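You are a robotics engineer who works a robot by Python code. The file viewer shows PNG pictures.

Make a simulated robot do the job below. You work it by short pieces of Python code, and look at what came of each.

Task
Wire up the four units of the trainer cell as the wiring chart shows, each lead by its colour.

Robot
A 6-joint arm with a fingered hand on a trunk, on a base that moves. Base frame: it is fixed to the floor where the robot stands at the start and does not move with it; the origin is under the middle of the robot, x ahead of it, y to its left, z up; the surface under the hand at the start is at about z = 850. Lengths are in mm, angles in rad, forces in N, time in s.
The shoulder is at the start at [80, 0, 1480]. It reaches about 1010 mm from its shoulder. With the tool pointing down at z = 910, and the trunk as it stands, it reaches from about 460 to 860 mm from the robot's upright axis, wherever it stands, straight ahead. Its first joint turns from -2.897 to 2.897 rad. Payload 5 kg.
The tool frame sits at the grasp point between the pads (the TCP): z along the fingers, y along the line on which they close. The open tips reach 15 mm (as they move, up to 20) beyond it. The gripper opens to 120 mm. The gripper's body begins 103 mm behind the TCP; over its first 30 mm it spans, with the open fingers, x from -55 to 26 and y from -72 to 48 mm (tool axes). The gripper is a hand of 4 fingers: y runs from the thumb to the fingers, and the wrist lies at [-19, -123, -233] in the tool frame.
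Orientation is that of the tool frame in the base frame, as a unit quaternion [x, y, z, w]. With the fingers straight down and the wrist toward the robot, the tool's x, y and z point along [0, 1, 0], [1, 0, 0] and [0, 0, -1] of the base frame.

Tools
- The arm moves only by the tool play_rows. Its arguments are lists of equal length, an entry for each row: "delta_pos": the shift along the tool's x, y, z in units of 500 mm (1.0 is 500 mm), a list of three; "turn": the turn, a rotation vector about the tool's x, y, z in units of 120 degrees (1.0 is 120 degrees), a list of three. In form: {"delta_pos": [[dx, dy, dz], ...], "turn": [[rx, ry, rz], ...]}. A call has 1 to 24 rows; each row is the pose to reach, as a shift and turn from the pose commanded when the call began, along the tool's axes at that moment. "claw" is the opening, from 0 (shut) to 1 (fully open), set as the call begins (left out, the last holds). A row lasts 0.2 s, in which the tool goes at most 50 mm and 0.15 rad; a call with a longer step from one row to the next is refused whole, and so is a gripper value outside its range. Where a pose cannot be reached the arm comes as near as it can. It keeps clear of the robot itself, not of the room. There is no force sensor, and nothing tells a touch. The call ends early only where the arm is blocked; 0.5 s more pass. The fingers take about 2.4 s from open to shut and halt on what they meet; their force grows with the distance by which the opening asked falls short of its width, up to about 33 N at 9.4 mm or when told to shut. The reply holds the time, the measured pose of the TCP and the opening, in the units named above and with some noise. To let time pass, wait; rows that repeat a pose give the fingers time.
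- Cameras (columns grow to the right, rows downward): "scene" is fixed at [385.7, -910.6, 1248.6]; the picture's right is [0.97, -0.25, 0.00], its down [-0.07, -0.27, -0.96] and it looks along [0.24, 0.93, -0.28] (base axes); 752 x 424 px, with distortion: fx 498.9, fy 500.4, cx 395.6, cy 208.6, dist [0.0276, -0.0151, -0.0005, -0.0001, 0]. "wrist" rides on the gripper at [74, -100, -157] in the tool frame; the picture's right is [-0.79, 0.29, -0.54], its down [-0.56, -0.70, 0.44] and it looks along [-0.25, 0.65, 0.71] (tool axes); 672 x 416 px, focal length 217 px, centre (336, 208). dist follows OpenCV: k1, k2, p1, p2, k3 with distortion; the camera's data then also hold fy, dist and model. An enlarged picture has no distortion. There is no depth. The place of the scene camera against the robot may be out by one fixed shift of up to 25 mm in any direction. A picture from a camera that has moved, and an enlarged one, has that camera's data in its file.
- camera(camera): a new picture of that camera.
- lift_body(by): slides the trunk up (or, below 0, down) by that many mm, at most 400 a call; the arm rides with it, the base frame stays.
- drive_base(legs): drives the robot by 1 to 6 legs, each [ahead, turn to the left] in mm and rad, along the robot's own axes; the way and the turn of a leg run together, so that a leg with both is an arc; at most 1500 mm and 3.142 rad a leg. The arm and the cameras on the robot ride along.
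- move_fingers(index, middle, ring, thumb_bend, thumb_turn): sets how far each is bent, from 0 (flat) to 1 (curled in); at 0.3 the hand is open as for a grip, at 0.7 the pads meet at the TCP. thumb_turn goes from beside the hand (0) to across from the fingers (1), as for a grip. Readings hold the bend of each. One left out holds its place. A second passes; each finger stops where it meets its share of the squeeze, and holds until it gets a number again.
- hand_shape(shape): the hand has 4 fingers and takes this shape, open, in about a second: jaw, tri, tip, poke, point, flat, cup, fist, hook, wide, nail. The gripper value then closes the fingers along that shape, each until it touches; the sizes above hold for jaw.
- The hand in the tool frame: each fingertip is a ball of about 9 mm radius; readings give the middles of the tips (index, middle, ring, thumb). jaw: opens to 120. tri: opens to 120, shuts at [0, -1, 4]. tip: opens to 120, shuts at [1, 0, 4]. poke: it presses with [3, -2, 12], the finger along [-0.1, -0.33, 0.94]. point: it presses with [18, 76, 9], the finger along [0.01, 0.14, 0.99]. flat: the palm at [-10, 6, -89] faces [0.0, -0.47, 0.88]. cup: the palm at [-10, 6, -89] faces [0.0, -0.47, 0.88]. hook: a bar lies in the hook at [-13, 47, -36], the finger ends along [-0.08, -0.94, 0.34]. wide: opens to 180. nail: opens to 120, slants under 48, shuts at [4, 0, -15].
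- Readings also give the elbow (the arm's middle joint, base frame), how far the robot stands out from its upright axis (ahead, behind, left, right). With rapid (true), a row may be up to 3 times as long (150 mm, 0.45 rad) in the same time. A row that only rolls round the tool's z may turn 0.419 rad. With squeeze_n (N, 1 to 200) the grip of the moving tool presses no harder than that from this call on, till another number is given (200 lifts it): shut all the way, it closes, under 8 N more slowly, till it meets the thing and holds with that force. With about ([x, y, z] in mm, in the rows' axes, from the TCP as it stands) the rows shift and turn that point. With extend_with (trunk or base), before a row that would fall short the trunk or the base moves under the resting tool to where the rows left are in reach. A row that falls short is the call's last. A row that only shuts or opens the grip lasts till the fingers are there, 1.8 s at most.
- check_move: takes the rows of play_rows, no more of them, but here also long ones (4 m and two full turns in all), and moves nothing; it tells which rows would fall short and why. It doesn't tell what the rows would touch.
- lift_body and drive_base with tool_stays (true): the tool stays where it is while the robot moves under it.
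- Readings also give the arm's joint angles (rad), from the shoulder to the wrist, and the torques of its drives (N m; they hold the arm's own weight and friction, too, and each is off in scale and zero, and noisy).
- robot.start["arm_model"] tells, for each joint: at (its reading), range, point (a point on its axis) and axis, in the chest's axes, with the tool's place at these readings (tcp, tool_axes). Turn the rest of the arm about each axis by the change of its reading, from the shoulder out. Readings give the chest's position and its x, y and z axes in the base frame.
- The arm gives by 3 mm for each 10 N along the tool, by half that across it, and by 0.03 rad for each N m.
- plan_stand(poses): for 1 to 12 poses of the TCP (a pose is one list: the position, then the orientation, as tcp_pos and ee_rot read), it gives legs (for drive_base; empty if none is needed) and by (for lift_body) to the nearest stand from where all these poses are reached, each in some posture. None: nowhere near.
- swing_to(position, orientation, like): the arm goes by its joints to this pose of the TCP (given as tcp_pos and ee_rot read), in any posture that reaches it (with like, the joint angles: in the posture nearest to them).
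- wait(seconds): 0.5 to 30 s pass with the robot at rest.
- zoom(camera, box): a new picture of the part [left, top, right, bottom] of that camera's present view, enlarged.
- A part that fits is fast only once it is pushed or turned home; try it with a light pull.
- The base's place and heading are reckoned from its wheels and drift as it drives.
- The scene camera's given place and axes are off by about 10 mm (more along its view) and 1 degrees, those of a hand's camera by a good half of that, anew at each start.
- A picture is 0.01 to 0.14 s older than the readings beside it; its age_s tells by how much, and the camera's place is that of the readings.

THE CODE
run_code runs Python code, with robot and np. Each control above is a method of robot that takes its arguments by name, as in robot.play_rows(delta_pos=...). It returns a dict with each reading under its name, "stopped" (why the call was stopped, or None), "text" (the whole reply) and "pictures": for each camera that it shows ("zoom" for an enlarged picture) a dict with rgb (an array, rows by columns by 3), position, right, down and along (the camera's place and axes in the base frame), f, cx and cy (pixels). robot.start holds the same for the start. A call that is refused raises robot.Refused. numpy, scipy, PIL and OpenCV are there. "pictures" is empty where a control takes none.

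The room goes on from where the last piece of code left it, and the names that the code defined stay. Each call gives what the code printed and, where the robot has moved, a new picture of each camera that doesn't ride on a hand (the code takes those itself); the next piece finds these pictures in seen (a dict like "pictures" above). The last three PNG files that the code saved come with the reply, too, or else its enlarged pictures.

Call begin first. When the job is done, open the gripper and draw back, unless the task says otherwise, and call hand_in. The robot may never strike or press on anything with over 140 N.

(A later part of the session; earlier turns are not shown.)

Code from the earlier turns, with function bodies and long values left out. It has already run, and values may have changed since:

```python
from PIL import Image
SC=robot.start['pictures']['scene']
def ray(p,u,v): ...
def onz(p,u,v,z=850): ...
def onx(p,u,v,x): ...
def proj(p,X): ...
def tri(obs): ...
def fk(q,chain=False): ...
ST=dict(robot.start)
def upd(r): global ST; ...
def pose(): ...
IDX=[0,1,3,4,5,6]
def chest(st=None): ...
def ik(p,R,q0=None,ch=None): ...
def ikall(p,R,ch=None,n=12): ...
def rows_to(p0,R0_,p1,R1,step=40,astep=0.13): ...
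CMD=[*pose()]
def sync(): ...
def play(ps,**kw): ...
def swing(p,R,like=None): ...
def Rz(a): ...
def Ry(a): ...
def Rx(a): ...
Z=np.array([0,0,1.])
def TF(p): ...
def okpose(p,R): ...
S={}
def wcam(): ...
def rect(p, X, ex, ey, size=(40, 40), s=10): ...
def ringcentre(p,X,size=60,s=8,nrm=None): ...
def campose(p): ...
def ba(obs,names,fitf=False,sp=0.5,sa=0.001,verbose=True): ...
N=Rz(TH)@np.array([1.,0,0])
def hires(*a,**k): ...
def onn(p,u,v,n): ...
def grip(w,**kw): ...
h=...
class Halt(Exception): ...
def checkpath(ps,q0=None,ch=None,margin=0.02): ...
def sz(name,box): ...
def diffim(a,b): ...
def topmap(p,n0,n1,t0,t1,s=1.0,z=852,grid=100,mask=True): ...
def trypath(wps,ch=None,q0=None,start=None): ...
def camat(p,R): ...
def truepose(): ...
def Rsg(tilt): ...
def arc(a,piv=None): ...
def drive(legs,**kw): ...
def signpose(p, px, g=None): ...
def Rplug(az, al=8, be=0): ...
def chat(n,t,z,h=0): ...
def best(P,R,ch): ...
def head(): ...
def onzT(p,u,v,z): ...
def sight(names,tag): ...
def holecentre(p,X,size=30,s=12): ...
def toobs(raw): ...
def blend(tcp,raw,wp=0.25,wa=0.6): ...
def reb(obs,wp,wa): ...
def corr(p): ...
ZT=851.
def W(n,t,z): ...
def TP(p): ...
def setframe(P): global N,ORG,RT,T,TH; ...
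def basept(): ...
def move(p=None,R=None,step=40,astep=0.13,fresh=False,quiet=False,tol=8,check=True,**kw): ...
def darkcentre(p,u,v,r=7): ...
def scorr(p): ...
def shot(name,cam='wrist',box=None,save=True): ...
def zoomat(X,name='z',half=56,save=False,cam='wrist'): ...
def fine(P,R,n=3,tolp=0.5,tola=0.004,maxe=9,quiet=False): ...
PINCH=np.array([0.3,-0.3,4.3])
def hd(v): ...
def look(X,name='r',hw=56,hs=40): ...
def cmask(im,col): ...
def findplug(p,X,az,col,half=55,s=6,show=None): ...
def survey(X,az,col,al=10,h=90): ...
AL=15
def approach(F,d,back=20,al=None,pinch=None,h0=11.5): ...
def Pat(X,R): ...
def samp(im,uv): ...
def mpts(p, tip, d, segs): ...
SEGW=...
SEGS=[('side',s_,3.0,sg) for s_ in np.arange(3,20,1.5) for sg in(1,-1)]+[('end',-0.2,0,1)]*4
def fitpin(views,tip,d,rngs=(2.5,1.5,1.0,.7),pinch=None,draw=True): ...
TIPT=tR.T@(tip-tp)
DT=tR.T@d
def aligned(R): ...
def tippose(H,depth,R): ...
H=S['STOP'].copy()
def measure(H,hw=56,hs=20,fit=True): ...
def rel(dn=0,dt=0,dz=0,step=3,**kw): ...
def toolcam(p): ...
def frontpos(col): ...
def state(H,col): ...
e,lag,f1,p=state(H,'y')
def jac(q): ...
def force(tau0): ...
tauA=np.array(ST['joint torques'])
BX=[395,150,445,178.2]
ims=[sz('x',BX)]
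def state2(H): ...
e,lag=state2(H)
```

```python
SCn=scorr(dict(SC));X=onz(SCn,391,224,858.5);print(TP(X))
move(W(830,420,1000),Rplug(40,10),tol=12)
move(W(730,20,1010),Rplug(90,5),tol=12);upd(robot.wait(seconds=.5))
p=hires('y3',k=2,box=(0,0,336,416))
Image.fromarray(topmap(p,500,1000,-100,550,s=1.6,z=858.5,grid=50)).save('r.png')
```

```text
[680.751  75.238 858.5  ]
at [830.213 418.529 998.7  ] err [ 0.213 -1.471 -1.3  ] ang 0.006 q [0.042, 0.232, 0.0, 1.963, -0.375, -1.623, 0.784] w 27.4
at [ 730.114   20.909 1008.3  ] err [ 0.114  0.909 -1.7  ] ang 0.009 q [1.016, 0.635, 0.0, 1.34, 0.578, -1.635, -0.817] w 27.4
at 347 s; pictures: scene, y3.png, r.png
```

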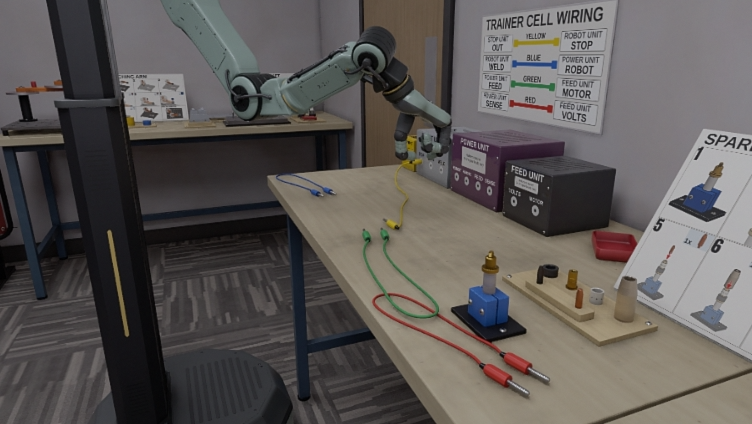

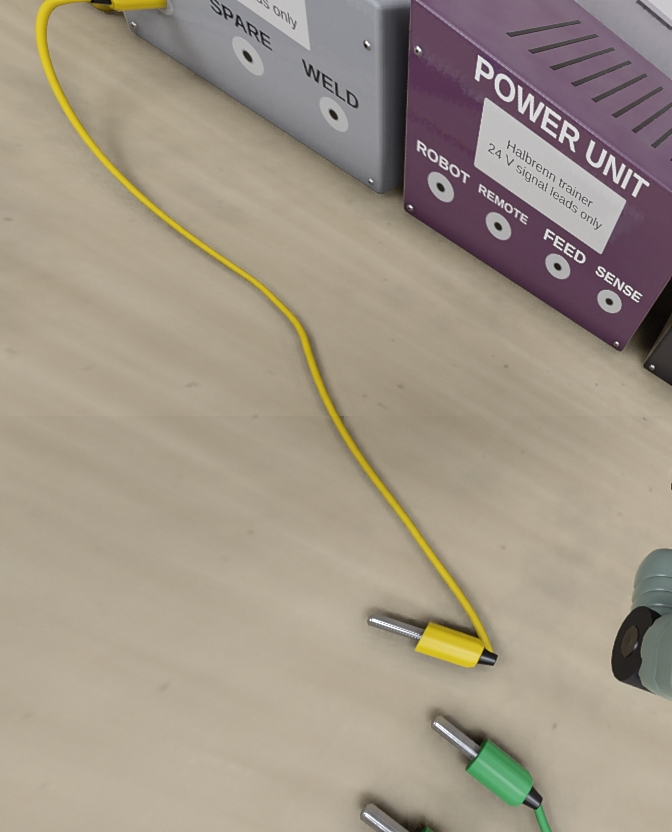

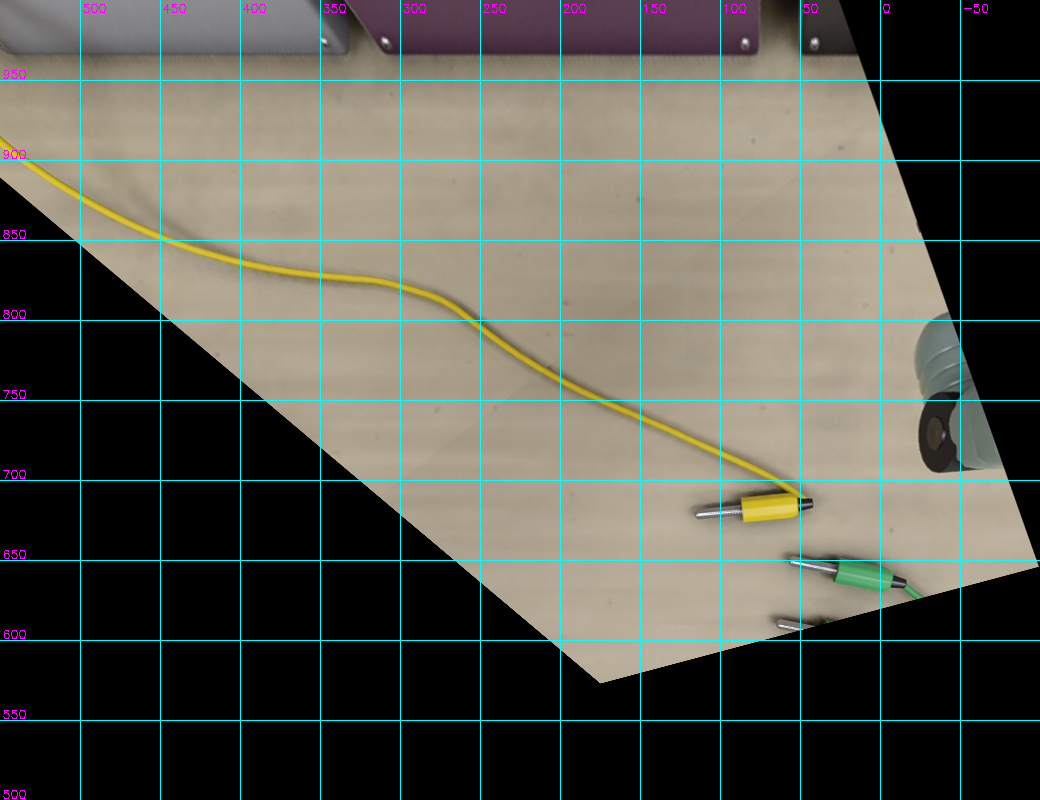

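```python
X=W(683,70,858.5);p=zoomat(X,'sv',half=84);F,d,im=findplug(p,X,95,'y')
upd(robot.hand_shape(shape='tip'));grip(18);upd(robot.wait(seconds=.5));print(ST['fingertips'])
def approach(F,d,back=21,al=None,pinch=None,h0=8.4,Rg=None):
    al=AL if al is None else al;pinch=NP0 if pinch is None else pinch
    Rg=Rplug(hd(d),al) if Rg is None else Rg
    G=F-d*back;G[2]=ZT+h0;Pg=G-Rg@pinch
    move(Pg+Z*55,Rg,tol=12,quiet=True);fine(Pg+Z*55,Rg,n=1,quiet=True)
    move(Pg+Z*20,Rg,step=15,quiet=True);fine(Pg+Z*20,Rg,n=2)
    for dz in (9,4,1,-1,-2.5,-4):
        move(Pg+Z*dz,Rg,step=10,quiet=True);p,R=truepose();e=TF(p-Pg);print(dz,e.round(1),ST['joint torques'][1],ST['joint torques'][3])
        if e[2]-dz>2.2 or (e[2]<.3 and e[2]-dz>1.2): break
    move(Pg+Z*(e[2]-1.2),Rg,quiet=True)
    return G,Pg,Rg
NP0=np.array([3.7,-0.3,-15.8])
G,Pg,Rg=approach(F,d,back=-17,al=10,pinch=PINCH)
a,b=look(G-d*10,hw=70,hs=30)
```

```text
plug front [681.4  85.9] az 95.6 len 37.5 width 15.7 +-0.0
[[2.1, 18.4, 4.2], [-11.4, -3.8, -55.3], [-32.7, -7.6, -64.7], [0.3, -19.8, 3.5]]
fine err [-0.486 -0.983  0.388] [2.433 3.784 0.029]
9 [-1.  -0.1  9.4] 16.88 8.82
4 [-1.9 -0.7  4.9] 17.58 7.5
1 [-0.2 -0.2  2.3] 17.21 7.46
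-1 [-0.2 -0.6  2.5] 16.26 6.4
at 358 s; pictures: scene, r.png
```

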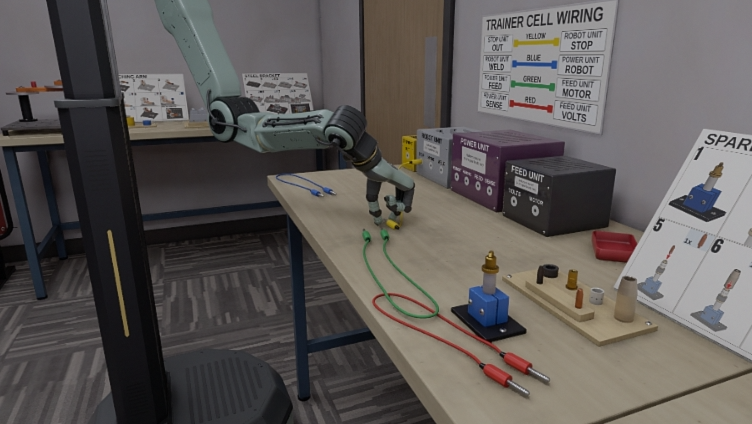

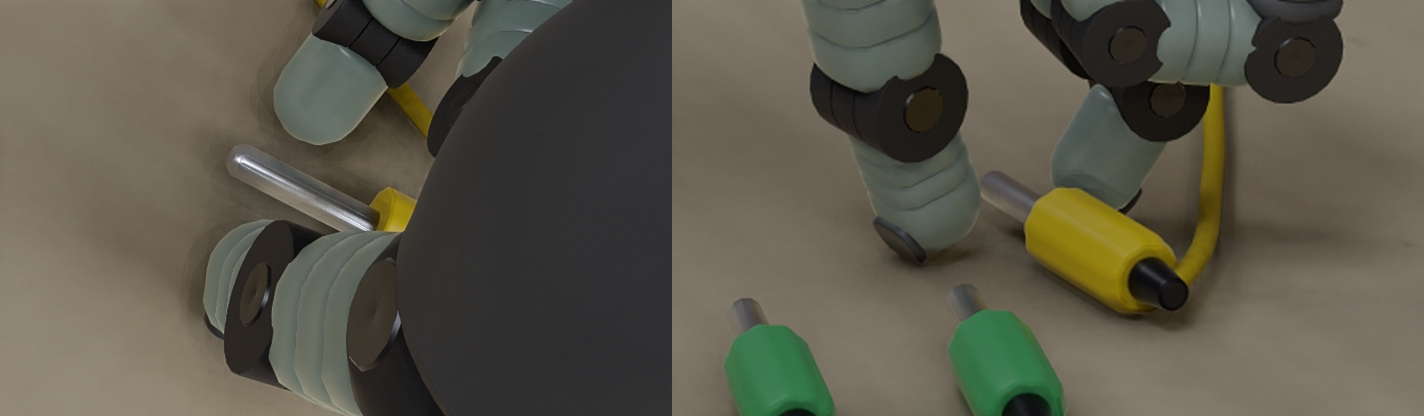

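```python
move(Pg+Z*2.5,quiet=True)
grip(0,squeeze_n=5);upd(robot.wait(seconds=.3));print(ST['grip_width'])
h=(CMD[0]+Rg@PINCH)[2]+2
for n_,t_,az in [(675,200,92),(690,320,82),(735,440,65)]:
    R=Rplug(az,10);move(W(n_,t_,h)-R@PINCH,R,step=15,astep=.06)
    if ST['grip_width']<.5: print('lost?')
a,b=look(W(730,425,858),hw=70,hs=50)
```

```text
Traceback (most recent call last):
  File "code72", line 3, in <module>
    grip(0,squeeze_n=5);upd(robot.wait(seconds=.3));print(ST['grip_width'])
                            ~~~~~~~~~~^^^^^^^^^^^^
Refused: 0.3 is not a number from 0.5 to 30
at 360 s; pictures: scene
```

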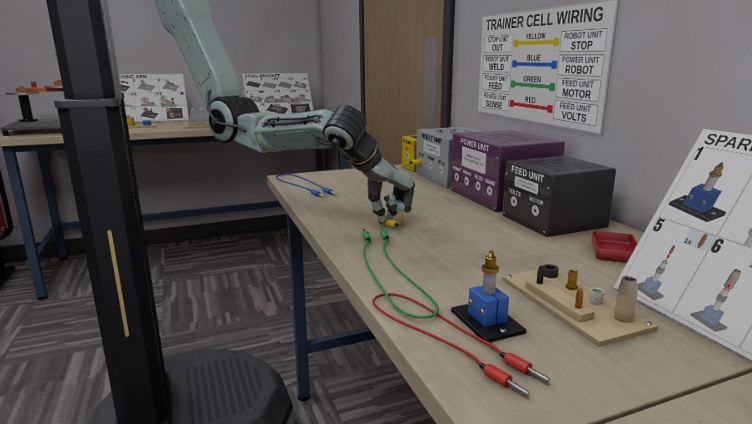

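```python
print(ST['grip_width'],ST['fingertips'])
a,b=look(G-d*10,hw=70,hs=30)
```

```text
2.5 [[3.5, 7.1, 4.2], [-12.6, -3.5, -58.0], [-33.4, -8.0, -67.9], [1.5, -6.9, 3.0]]
at 360 s; pictures: r.png
```

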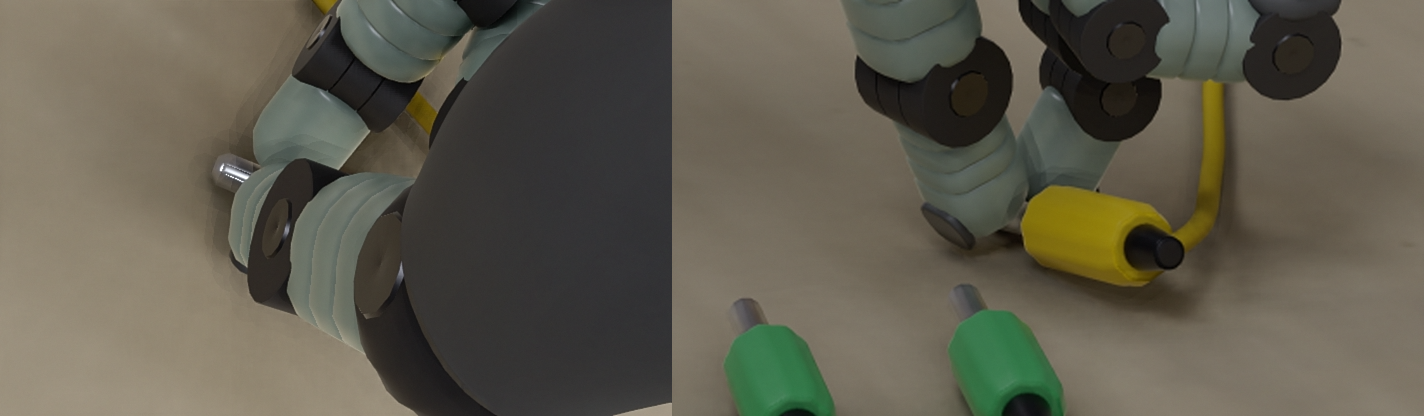

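```python
h=(CMD[0]+Rg@PINCH)[2]
R=Rplug(93,10);move(W(677,160,h)-R@PINCH,R,step=10,astep=.06)
a,b=look(W(677,150,858),hw=70,hs=40)
```

```text
at [677.304 157.61  865.6  ] err [-0.05  -1.365 -0.483] ang 0.001 q [0.97, 0.25, 0.0, 1.532, 0.62, -1.527, -0.881] w 0.0
at 362 s; pictures: scene, r.png
```

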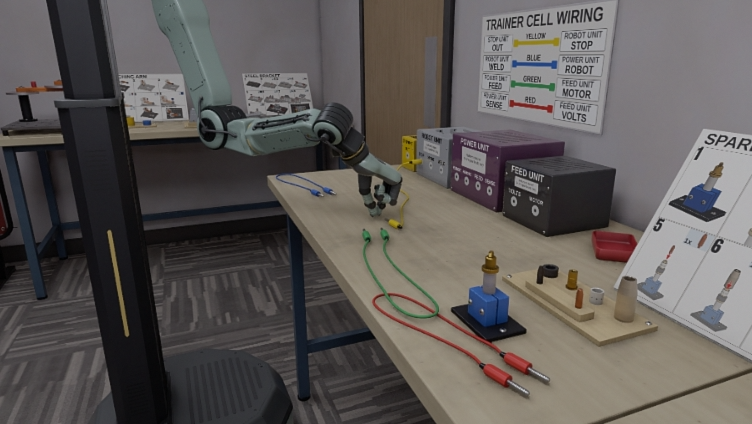

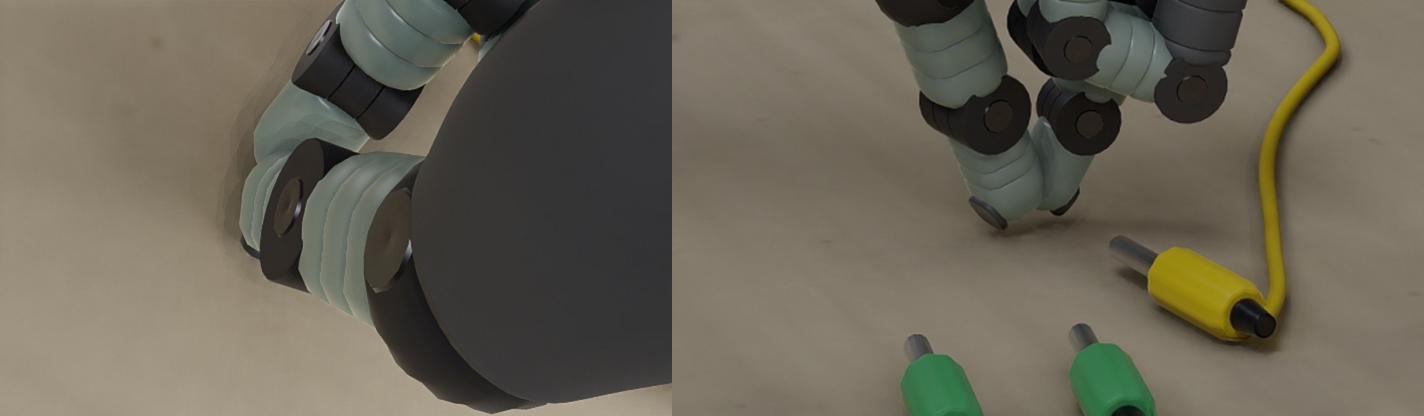

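```python
move(CMD[0]+Z*60,step=20,quiet=True)
upd(robot.hand_shape(shape='nail'));grip(16)
F,d,im=survey(W(686,68,858.5),100,'y');Image.fromarray(im).save('r2.png')
G,Pg,Rg=approach(F,d,back=-13,al=2)
a,b=look(G-d*10,hw=70,hs=30)
```

```text
at [708.512  36.605 941.8  ] err [-3.261 -0.4    0.8  ] ang 0.005 q [1.047, 0.641, 0.0, 1.119, 0.66, -1.628, -1.045] w 16.5
plug front [686.3  86.3] az 100.9 len 38.8 width 16.3 +-0.9
fine err [ 1.327  0.011 -0.791] [-0.331 -4.787  4.914]
9 [1.3 0.  8.7] 18.25 7.61
4 [ 0.6 -0.   3.6] 16.92 7.99
1 [ 1.1 -0.2  1.6] 16.37 7.37
-1 [ 1.8 -0.3  0.5] 15.99 6.58
-2.5 [ 1.8 -0.   0. ] 14.82 6.12
at 376 s; pictures: scene, r2.png, r.png
```

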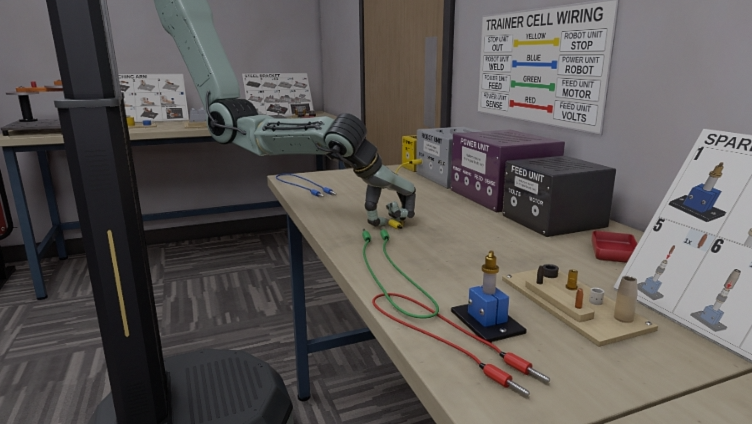

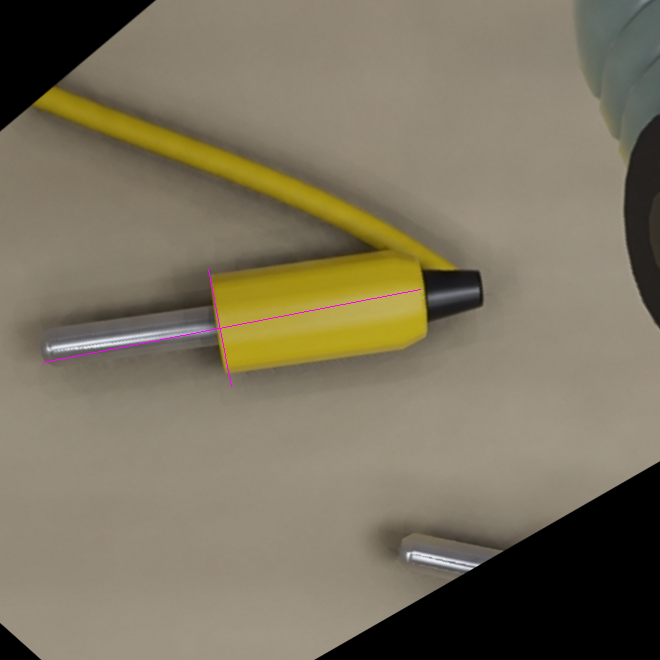

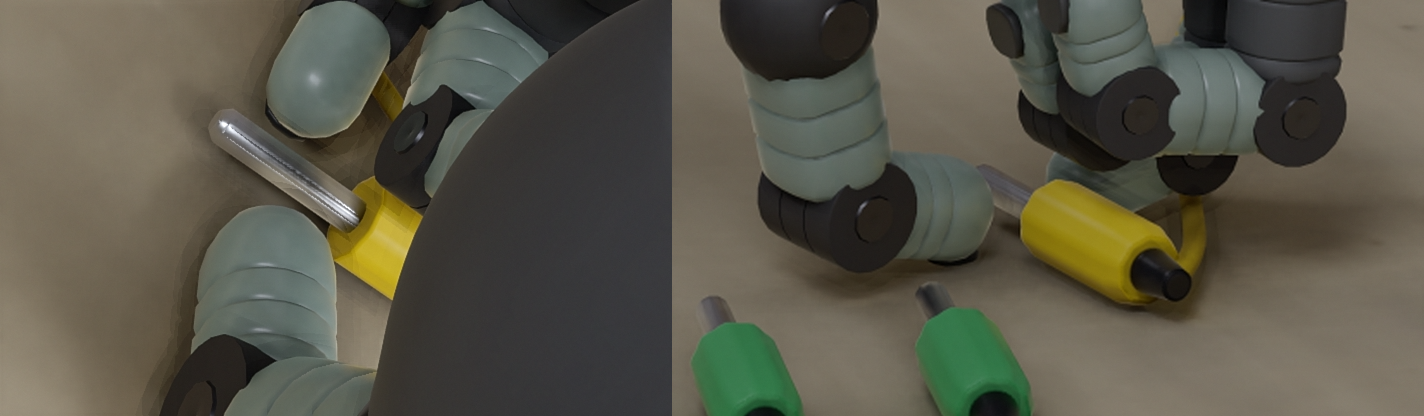

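```python
grip(0,squeeze_n=5);upd(robot.wait(seconds=.5));print(ST['grip_width'],ST['fingertips'])
a1,b1=look(G-d*10,hw=70,hs=30)
move(Pg+Z*7,step=4,quiet=True);print(ST['grip_width'],ST['fingertips'])
a2,b2=look(G-d*10,hw=70,hs=30)
Image.fromarray(np.vstack([np.hstack([a['rgb'],b['rgb'][:416]]) for a,b in ((a1,b1),(a2,b2))])).save('r.png')
```

```text
2.9 [[4.9, 10.3, -15.0], [-10.3, -4.1, -66.5], [-32.4, -7.6, -75.0], [3.2, -11.1, -17.5]]
2.6 [[6.2, 8.8, -14.9], [-10.7, -4.5, -67.0], [-33.2, -5.7, -76.0], [1.7, -10.3, -17.3]]
at 379 s; pictures: scene, r.png
```

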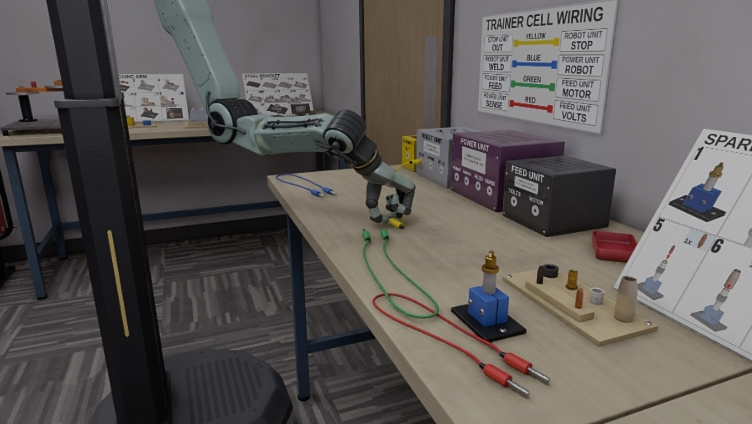

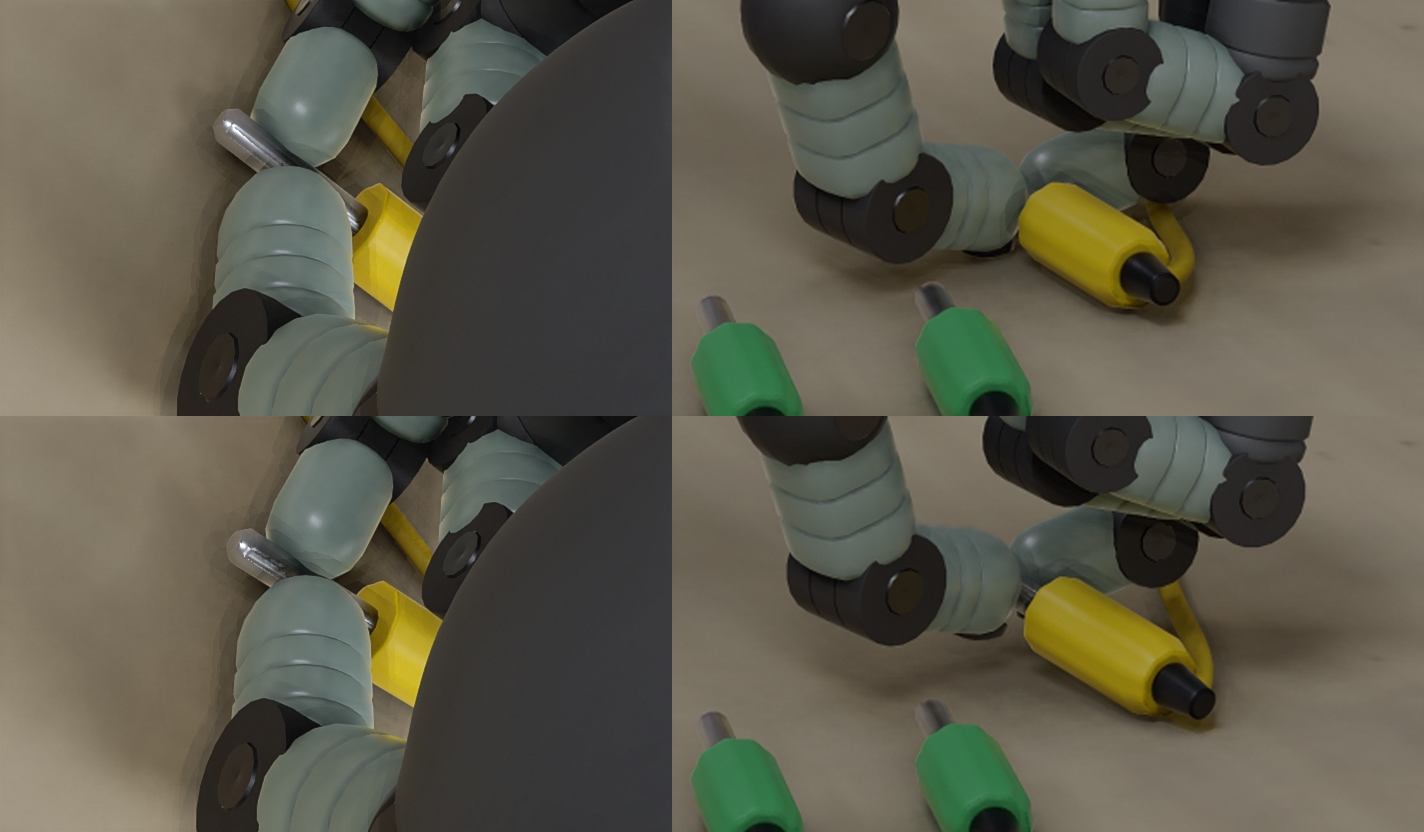

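```python
h=(CMD[0]+Rg@NP0)[2]
for n_,t_,az in [(672,200,92),(685,320,82)]:
    R=Rplug(az,2);move(W(n_,t_,h)-R@NP0,R,step=15,astep=.06)
    if ST['grip_width']<.5: print('lost?');break
a,b=look(W(690,260,858),hw=110,hs=62)
```

```text
at [672.686 196.736 851.3  ] err [ 0.276 -0.13   0.82 ] ang 0.003 q [0.88, 0.098, 0.0, 1.702, 0.515, -1.4, -0.86] w 2.2
at [684.57  317.817 849.5  ] err [-0.289  0.975 -0.98 ] ang 0.009 q [0.579, -0.115, 0.0, 1.932, 0.293, -1.229, -0.417] w 2.2
at 383 s; pictures: scene, r.png
```

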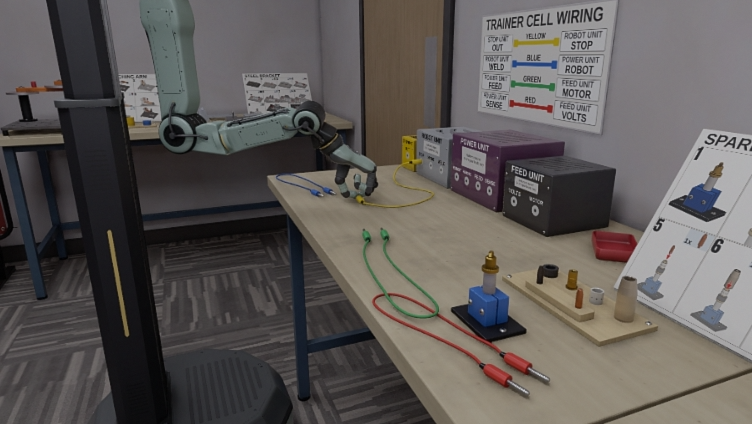

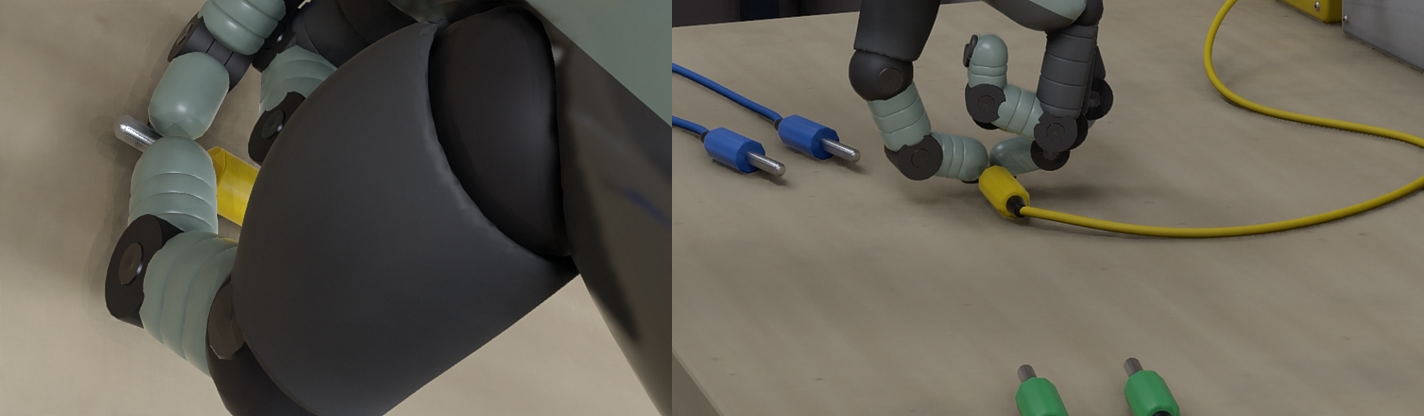

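```python
move(CMD[0]-Z*6,step=4,quiet=True);grip(26,squeeze_n=200);upd(robot.wait(seconds=.5))
move(CMD[0]+Z*50,step=15,quiet=True)
F,d,im=survey(W(682,290,858.5),82,'y');Image.fromarray(im).save('r2.png')
def pick(F,d,back=21,al=None,Rg=None):
    G,Pg,Rg=approach(F,d,back=back,al=al,Rg=Rg)
    a0_,b0_=look(G+d*10,hw=70,hs=30)
    grip(0,squeeze_n=5);upd(robot.wait(seconds=.7));print('closed',ST['grip_width'],ST['fingertips'][0],ST['fingertips'][3])
    move(Pg+Z*12,Rg,step=6,quiet=True);upd(robot.wait(seconds=1));print('lifted',ST['grip_width'],ST['fingertips'][0],ST['fingertips'][3])
    a2,b2=look(G+d*10+Z*12,hw=70,hs=30)
    Image.fromarray(np.vstack([np.hstack([a['rgb'],b['rgb'][:416]]) for a,b in ((a0_,b0_),(a2,b2))])).save('r.png')
    return G,Pg,Rg
G,Pg,Rg=pick(F,d,back=22)
```

```text
at [696.887 251.945 941.7  ] err [-0.047 -0.613  0.7  ] ang 0.010 q [0.773, 0.094, 0.0, 1.962, 0.478, -1.566, -0.433] w 26.1
plug front [681.1 304.6] az 81.5 len 35.7 width 15.8 +-0.0
fine err [-1.289  0.391  2.15 ] [-0.842  5.354 -0.737]
9 [-0.  -0.2  9.5] 9.53 6.86
4 [-0.  -0.3  4.6] 9.16 8.08
1 [-0.6 -0.7  1.7] 8.93 7.09
-1 [ 1.6 -0.2 -0. ] 10.47 6.86
-2.5 [ 1.4 -0.4 -0.4] 9.62 6.59
closed 12.6 [4.5, 13.1, -14.7] [3.1, -18.1, -17.0]
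lifted 11.0 [4.5, 13.1, -14.7] [3.1, -18.1, -17.0]
at 398 s; pictures: scene, r2.png, r.png
```

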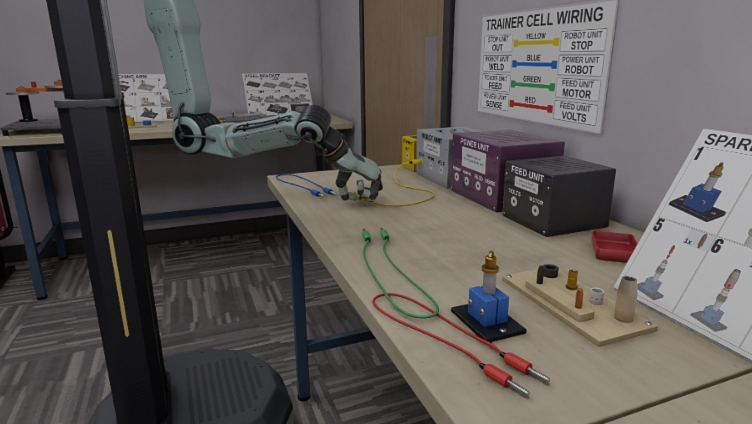

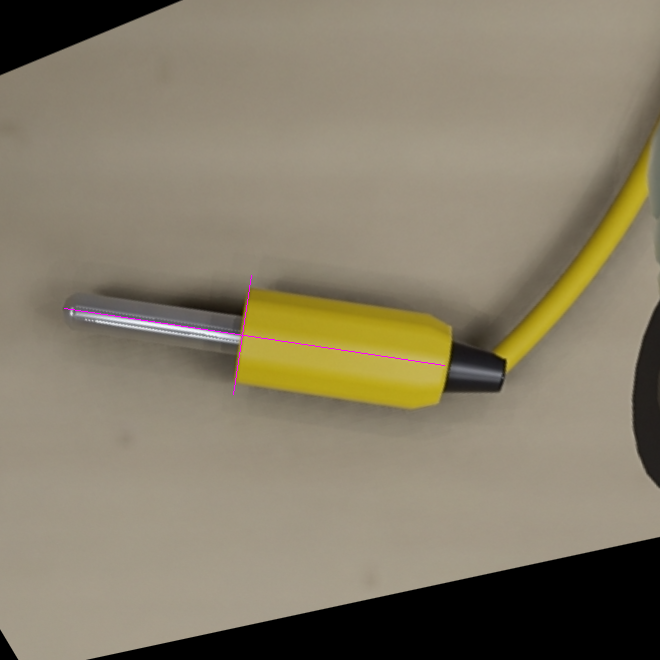

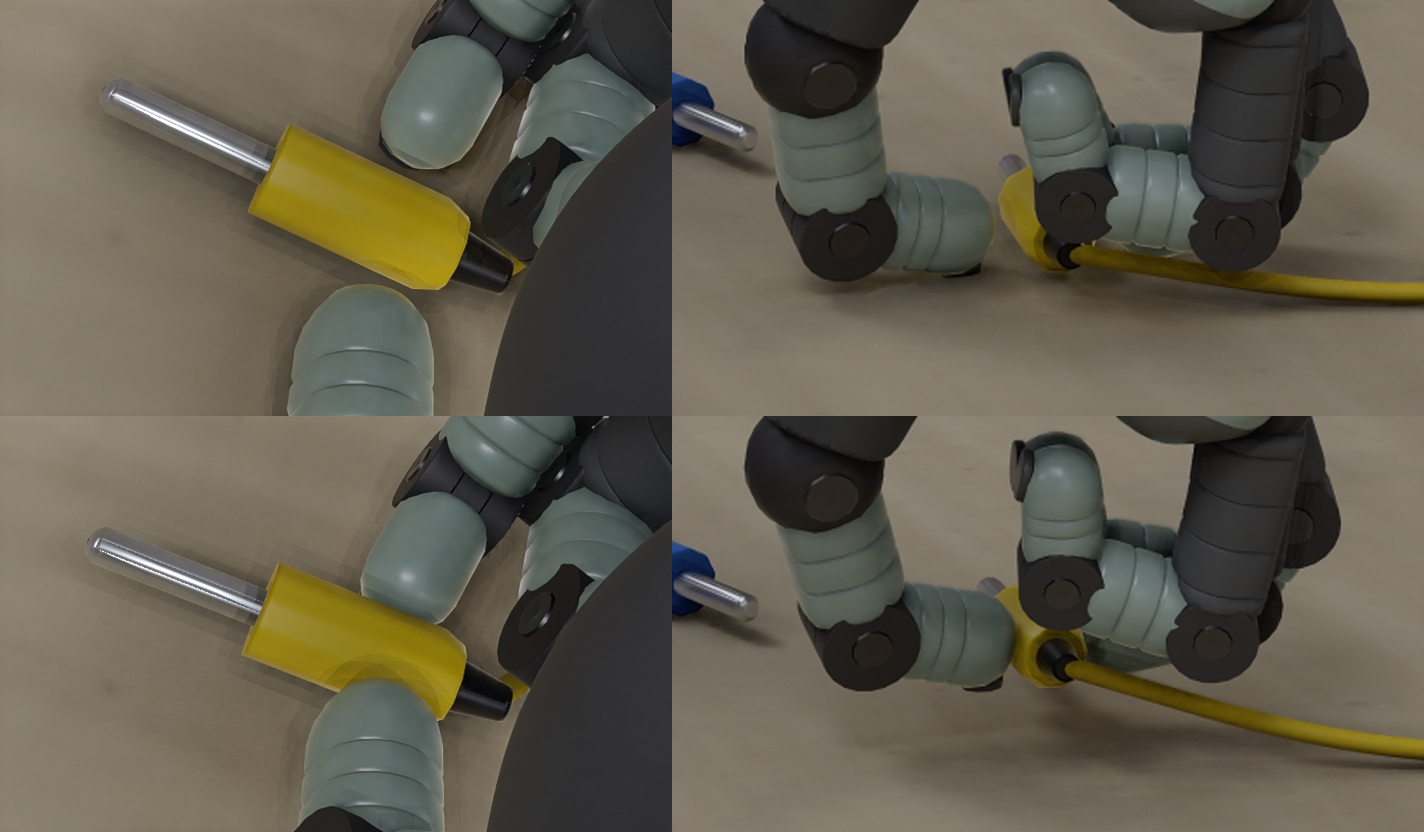

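```python
def carry(name,via=(),stand=30,back=22):
    H=S[name];R2=Rplug(0,AL);P2=Pat(H-N*(stand+30+back)+Z*1,R2)
    wps=[(CMD[0]+Z*28,CMD[1])]+[(Pat(W(n,t,z),Rplug(az,AL)),Rplug(az,AL)) for n,t,z,az in via]+[(P2,R2)]
    ok=trypath(wps+[(P2+N*(stand+42),R2)]);print(ok)
    if not ok[0]: raise Halt('reach')
    for i,(P,R) in enumerate(wps):
        move(P,R,step=8 if i==0 else 15,astep=.07,tol=10)
        if ST['grip_width']<5: raise Halt('lost')
    fine(P2,R2,n=2)
def inhand(H,back=22,tip0=None):
    global TIPT,DT
    upd(robot.wait(seconds=.5))
    tp,tR=pose();DT0=np.array([0.970,-0.046,0.238]);TIP0=np.array([3.4,-2.8,-13.5])+DT0*(29.5+back) if tip0 is None else tip0
    X=tp+tR@TIP0
    a=zoomat(X-N*2,'lw',half=70);b=zoomat(X,'ls',half=24,cam='scene')
    Image.fromarray(np.hstack([a['rgb'],b['rgb'][:416]])).save('r2.png')
    tp,tR=a['tool'];pin=tp+tR@np.array([3.4,-2.8,-13.8])
    tip,d,im=fitpin([(a,SEGW),(b,SEGS)],tp+tR@TIP0,tR@DT0,rngs=(3,3,2,1.5,1,.7),pinch=pin);Image.fromarray(im).save('r.png')
    TIPT=tR.T@(tip-tp);DT=tR.T@d;print('in tool',TIPT,DT)
    return a,b
carry('OUT',via=[(760,520,900,40)])
a,b=inhand(S['OUT'])
```

```text
(True, array([-0.382,  0.885,  0.   ,  0.472, -0.692, -1.458,  2.188]))
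at [678.699 282.902 885.   ] err [ 0.427 -0.406  1.819] ang 0.006 q [0.787, -0.005, 0.0, 1.887, 0.539, -1.452, -0.466] w 11.0
at [761.32  518.315 885.1  ] err [-0.331 -0.068  1.397] ang 0.003 q [-0.204, -0.042, 0.0, 1.927, -0.475, -1.377, 1.171] w 9.1
at [890.057 620.262 886.2  ] err [ 1.861 -1.858  0.178] ang 0.005 q [-0.428, 0.585, 0.0, 1.042, -0.689, -1.7, 2.054] w 8.8
fine err [-0.451  0.47  -0.157] [ 0.118  3.221 -3.17 ]
tip [940.775 626.87  898.294] yaw 2.0 pitch -1.4 med res mm 0.09 63
in tool [54.473 -4.444  1.659] [ 0.96  -0.038  0.279]
at 408 s; pictures: scene, r2.png, r.png
```

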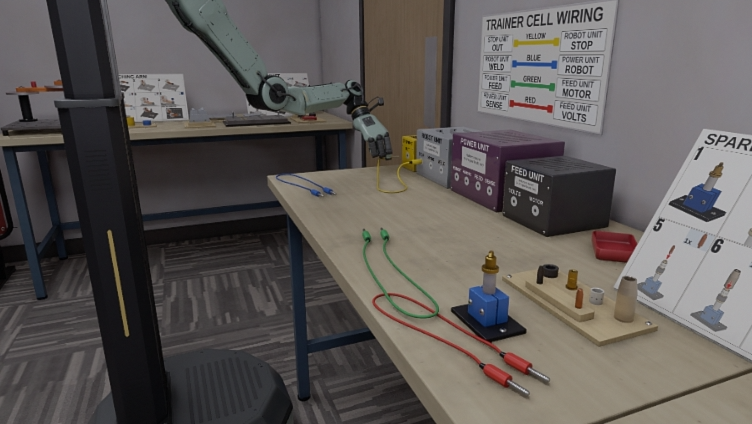

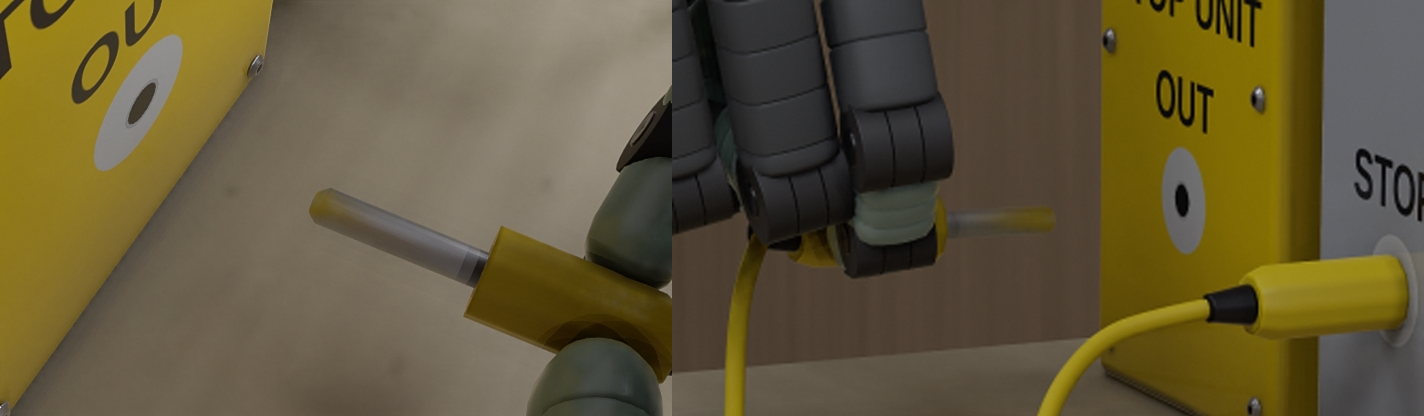

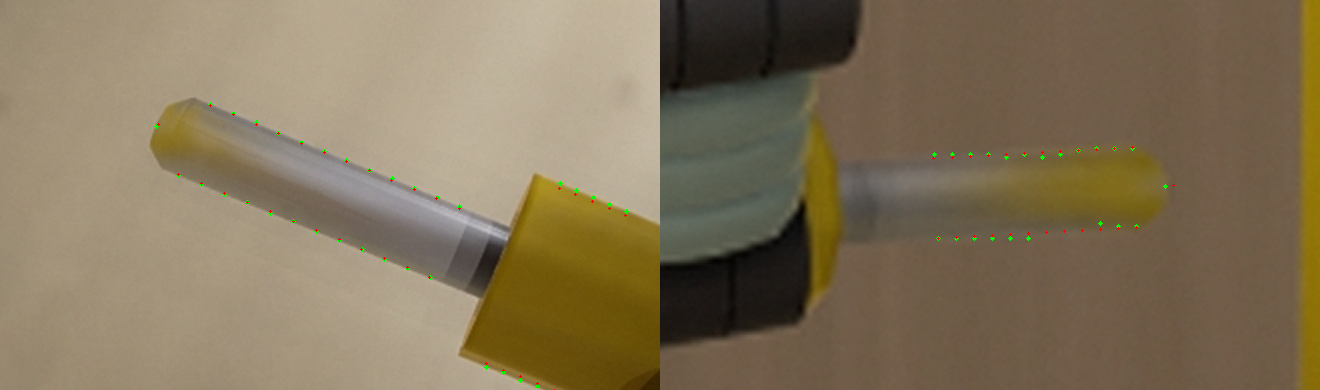

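```python
def holeboth(a,b,H):
    oa=holecentre(a,H,size=24);ob=holecentre(b,H,size=30)
    print('hole wrist',None if oa is None else TF(oa[0]-H),'scene',None if ob is None else TF(ob[0]-H))
    if oa is not None and ob is not None:
        X,e=tri([(a,*proj(a,oa[0])),(b,*proj(b,ob[0]))]);print('hole both',TF(X-H),e);return X
H=S['OUT'].copy();holeboth(a,b,H)
def lineup(H):
    RI=aligned(truepose()[1])
    move(tippose(H,-15,RI),RI,step=8,astep=.03,quiet=True);fine(tippose(H,-15,RI),RI,n=2)
    move(tippose(H,-6,RI),RI,step=5,quiet=True)
    a,b,tip,d=measure(H)
    tip,d,im=fitpin([(a,SEGW),(b,SEGS)],tip,d,rngs=(1.5,1,.7));Image.fromarray(im).save('r2.png');print('fit tip - hole',TF(tip-H))
    return a,b,tip,d
a,b,tip,d=lineup(H)
```

```text
hole wrist [0.    4.033 5.525] scene [-0.    -1.316 -0.109]
hole both [ 1.559  1.062 -0.422] [0.4847746466639114, 0.4847746466638259]
fine err [0.103 0.52  1.425] [-0.744  3.965  4.411]
predicted tip - hole [-6.502 -0.624  0.069] yaw 0.2 pitch -0.1
tip [962.349 623.999 901.737] yaw 0.2 pitch -0.6 med res mm 0.08 66
fit tip - hole [-7.622 -0.421  0.417]
at 411 s; pictures: scene, r.png, r2.png
```

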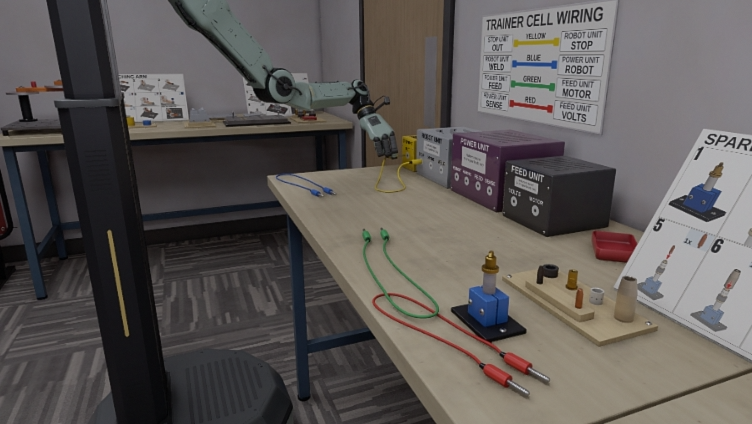

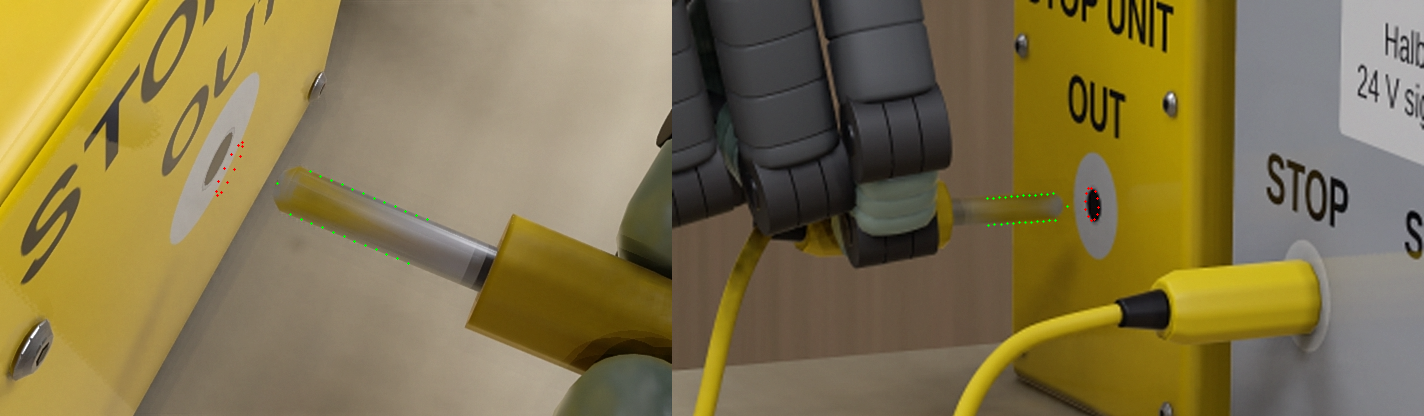

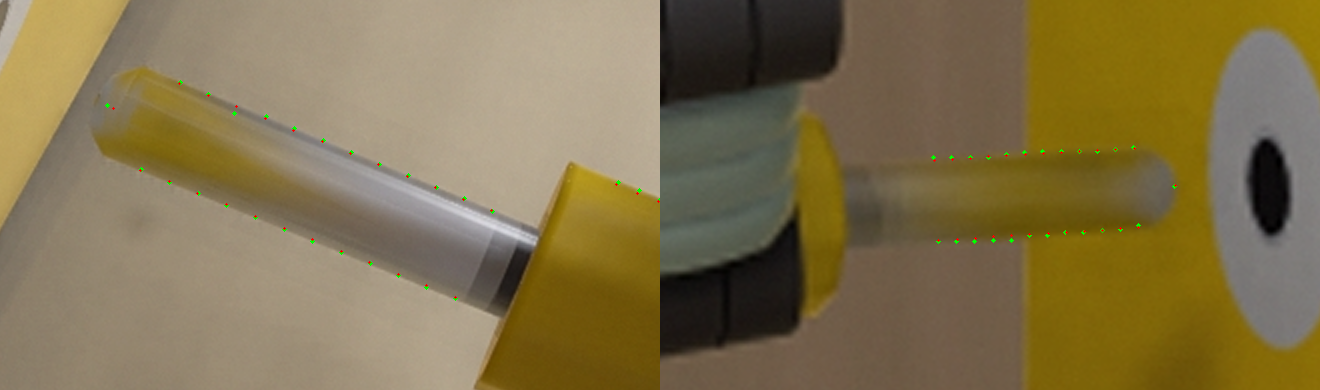

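```python
def enter(H,col,dt=0,dz=0):
    e,lag,f0,p=state(H,col)
    rel(-e[0]-2,dt,dz,step=2)
    for k in range(4):
        rel(4,step=2);e,lag,f,p=state(H,col)
        sl=np.nanmean(f-f0)
        if e[0]<9 and (sl>1.2 or lag[0]<-2.8): print('NOT ENTERING');return False
        if e[0]>12.5 or sl>1.5: break
    return True
def home(H):
    grip(0,squeeze_n=30);e,lag=state2(H)
    for k in range(16):
        rel(3 if e[0]<27 else 2,step=1.5);e,lag=state2(H)
        if lag[0]<-14 or e[0]>36.5 or (e[0]>32 and lag[0]<-8.5): break
    return e,lag
def release(H,lag,w=26):
    rel(lag[0]*.85,step=2)
    grip(w,squeeze_n=200);upd(robot.wait(seconds=.5))
    move(CMD[0]+Z*25-N*6,step=8,quiet=True,tol=12)
    move(CMD[0]+Z*25-N*50,step=20,tol=12)
    upd(robot.wait(seconds=.5));return look(H-N*15,hw=56,hs=24)
if enter(H,'y',0,-.3):
    e,lag=home(H)
    if e[0]>30: release(H,lag)
    else: measure(H)
else: measure(H)
```

```text
tip [-6.5 -0.6  0.1] lag [-0.9 -1.9 -0. ] front [-0.2 -0.2] w 9.1 [5.6, 13.1, -14.2] [2.0, -17.5, -15.8]
tip [ 1.6 -0.4 -0.4] lag [-1.3 -1.1  0.4] front [-0.2 -0.2] w 9.1 [5.6, 13.1, -14.2] [2.0, -17.5, -15.8]
tip [ 5.3  0.3 -0.5] lag [-1.5 -0.6 -0.8] front [-0.4 -0.4] w 9.3 [5.6, 13.1, -14.2] [2.0, -17.5, -15.8]
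tip [9.8 0.4 0. ] lag [-1.   0.1  0.4] front [-0.4 -0.2] w 9.3 [5.6, 13.1, -14.2] [2.0, -17.5, -15.8]
tip [12.5  0.  -1.7] lag [-2.  -0.2 -1.8] front [0.1 0.1] w 9.4 [5.6, 13.1, -14.2] [2.0, -17.5, -15.8]
tip [12.9 -0.5 -1.7] lag [-1.7 -0.7 -1.8] w 8.9 tau [-1.42, 0.4]
tip [14.  -0.2 -0.3] lag [-4.  -0.7 -0. ] w 7.8 tau [-1.65, 0.77]
tip [18.5 -0.2 -1.3] lag [-2.2 -0.8 -1. ] w 7.1 tau [-1.51, 0.78]
tip [19.7 -0.1  0.8] lag [-3.7  0.   1.7] w 7.1 tau [-1.73, 1.26]
tip [20.8  0.5 -1. ] lag [-5.7  0.2 -0.2] w 7.1 tau [-2.17, 2.18]
tip [23.2 -0.1 -0.5] lag [-6.1 -0.3  0.3] w 7.1 tau [-2.69, 2.39]
tip [27.1  0.1 -1.2] lag [-5.6 -0.1 -0.7] w 7.1 tau [-2.25, 2.12]
tip [30.3  0.6 -0.7] lag [-4.1  0.6 -0.1] w 7.4 tau [-2.32, 1.77]
tip [30.5 -0.1 -1.1] lag [-6.2 -0.7 -0.9] w 7.4 tau [-2.4, 2.02]
tip [33.   0.  -0.6] lag [-6.1 -0.1 -0.3] w 7.4 tau [-2.3, 2.23]
tip [33.4  0.1 -0.7] lag [-7.7  0.1 -0.5] w 7.8 tau [-2.58, 2.96]
tip [35.2  0.8 -0.8] lag [-7.2  0.4 -0.4] w 8.1 tau [-2.31, 3.31]
tip [35.8 -0.2 -0.5] lag [-8.2 -1.  -0.2] w 8.1 tau [-2.89, 3.36]
tip [36.9  0.8 -1.5] lag [-9.9  1.2 -1.7] w 8.2 tau [-2.84, 4.31]
at [897.361 621.082 936.2  ] err [-1.826 -0.921 -1.206] ang 0.003 q [-0.426, 0.609, 0.0, 1.143, -0.709, -1.798, 2.009] w 26.1
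at 431 s; pictures: scene, r.png
```

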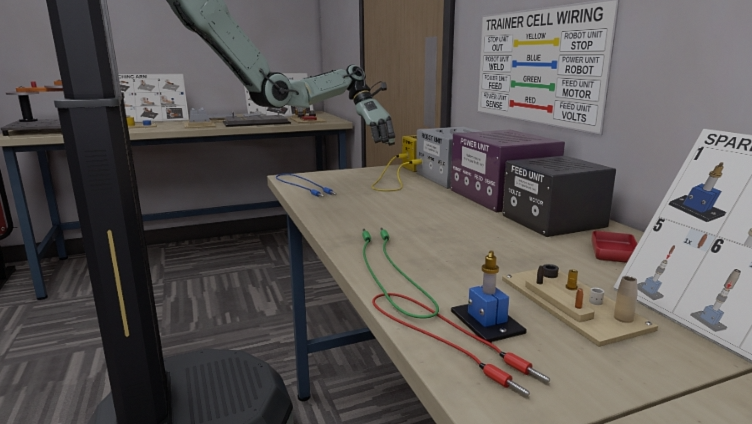

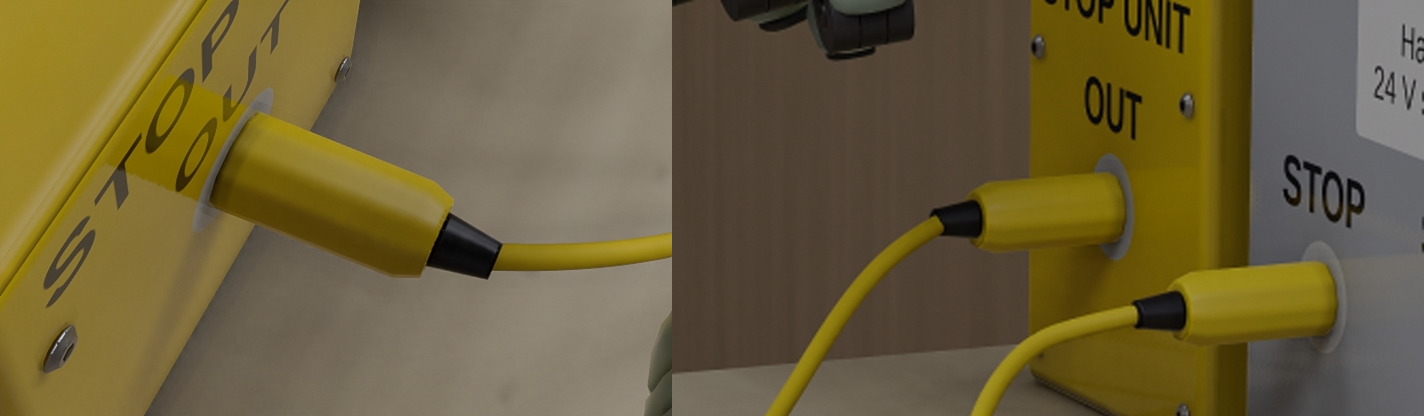

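```python
move(W(800,520,1040),Rplug(40,8),tol=12)
move(W(790,330,1080),Rplug(110,0),tol=12);upd(robot.wait(seconds=.5))
p=hires('bl0',k=2,box=(0,0,336,416))
Image.fromarray(topmap(p,480,1000,150,750,s=1.6,z=854,grid=50)).save('r.png')
```

```text
at [ 797.412  520.256 1040.5  ] err [-2.588  0.256  0.5  ] ang 0.002 q [-0.215, 0.264, 0.0, 2.072, -0.538, -1.859, 0.88] w 26.1
at [ 789.9   328.23 1079.7 ] err [-0.1  -1.77 -0.3 ] ang 0.005 q [0.513, 0.415, 0.0, 1.983, 0.494, -1.892, -0.555] w 26.1
at 435 s; pictures: scene, bl0.png, r.png
```

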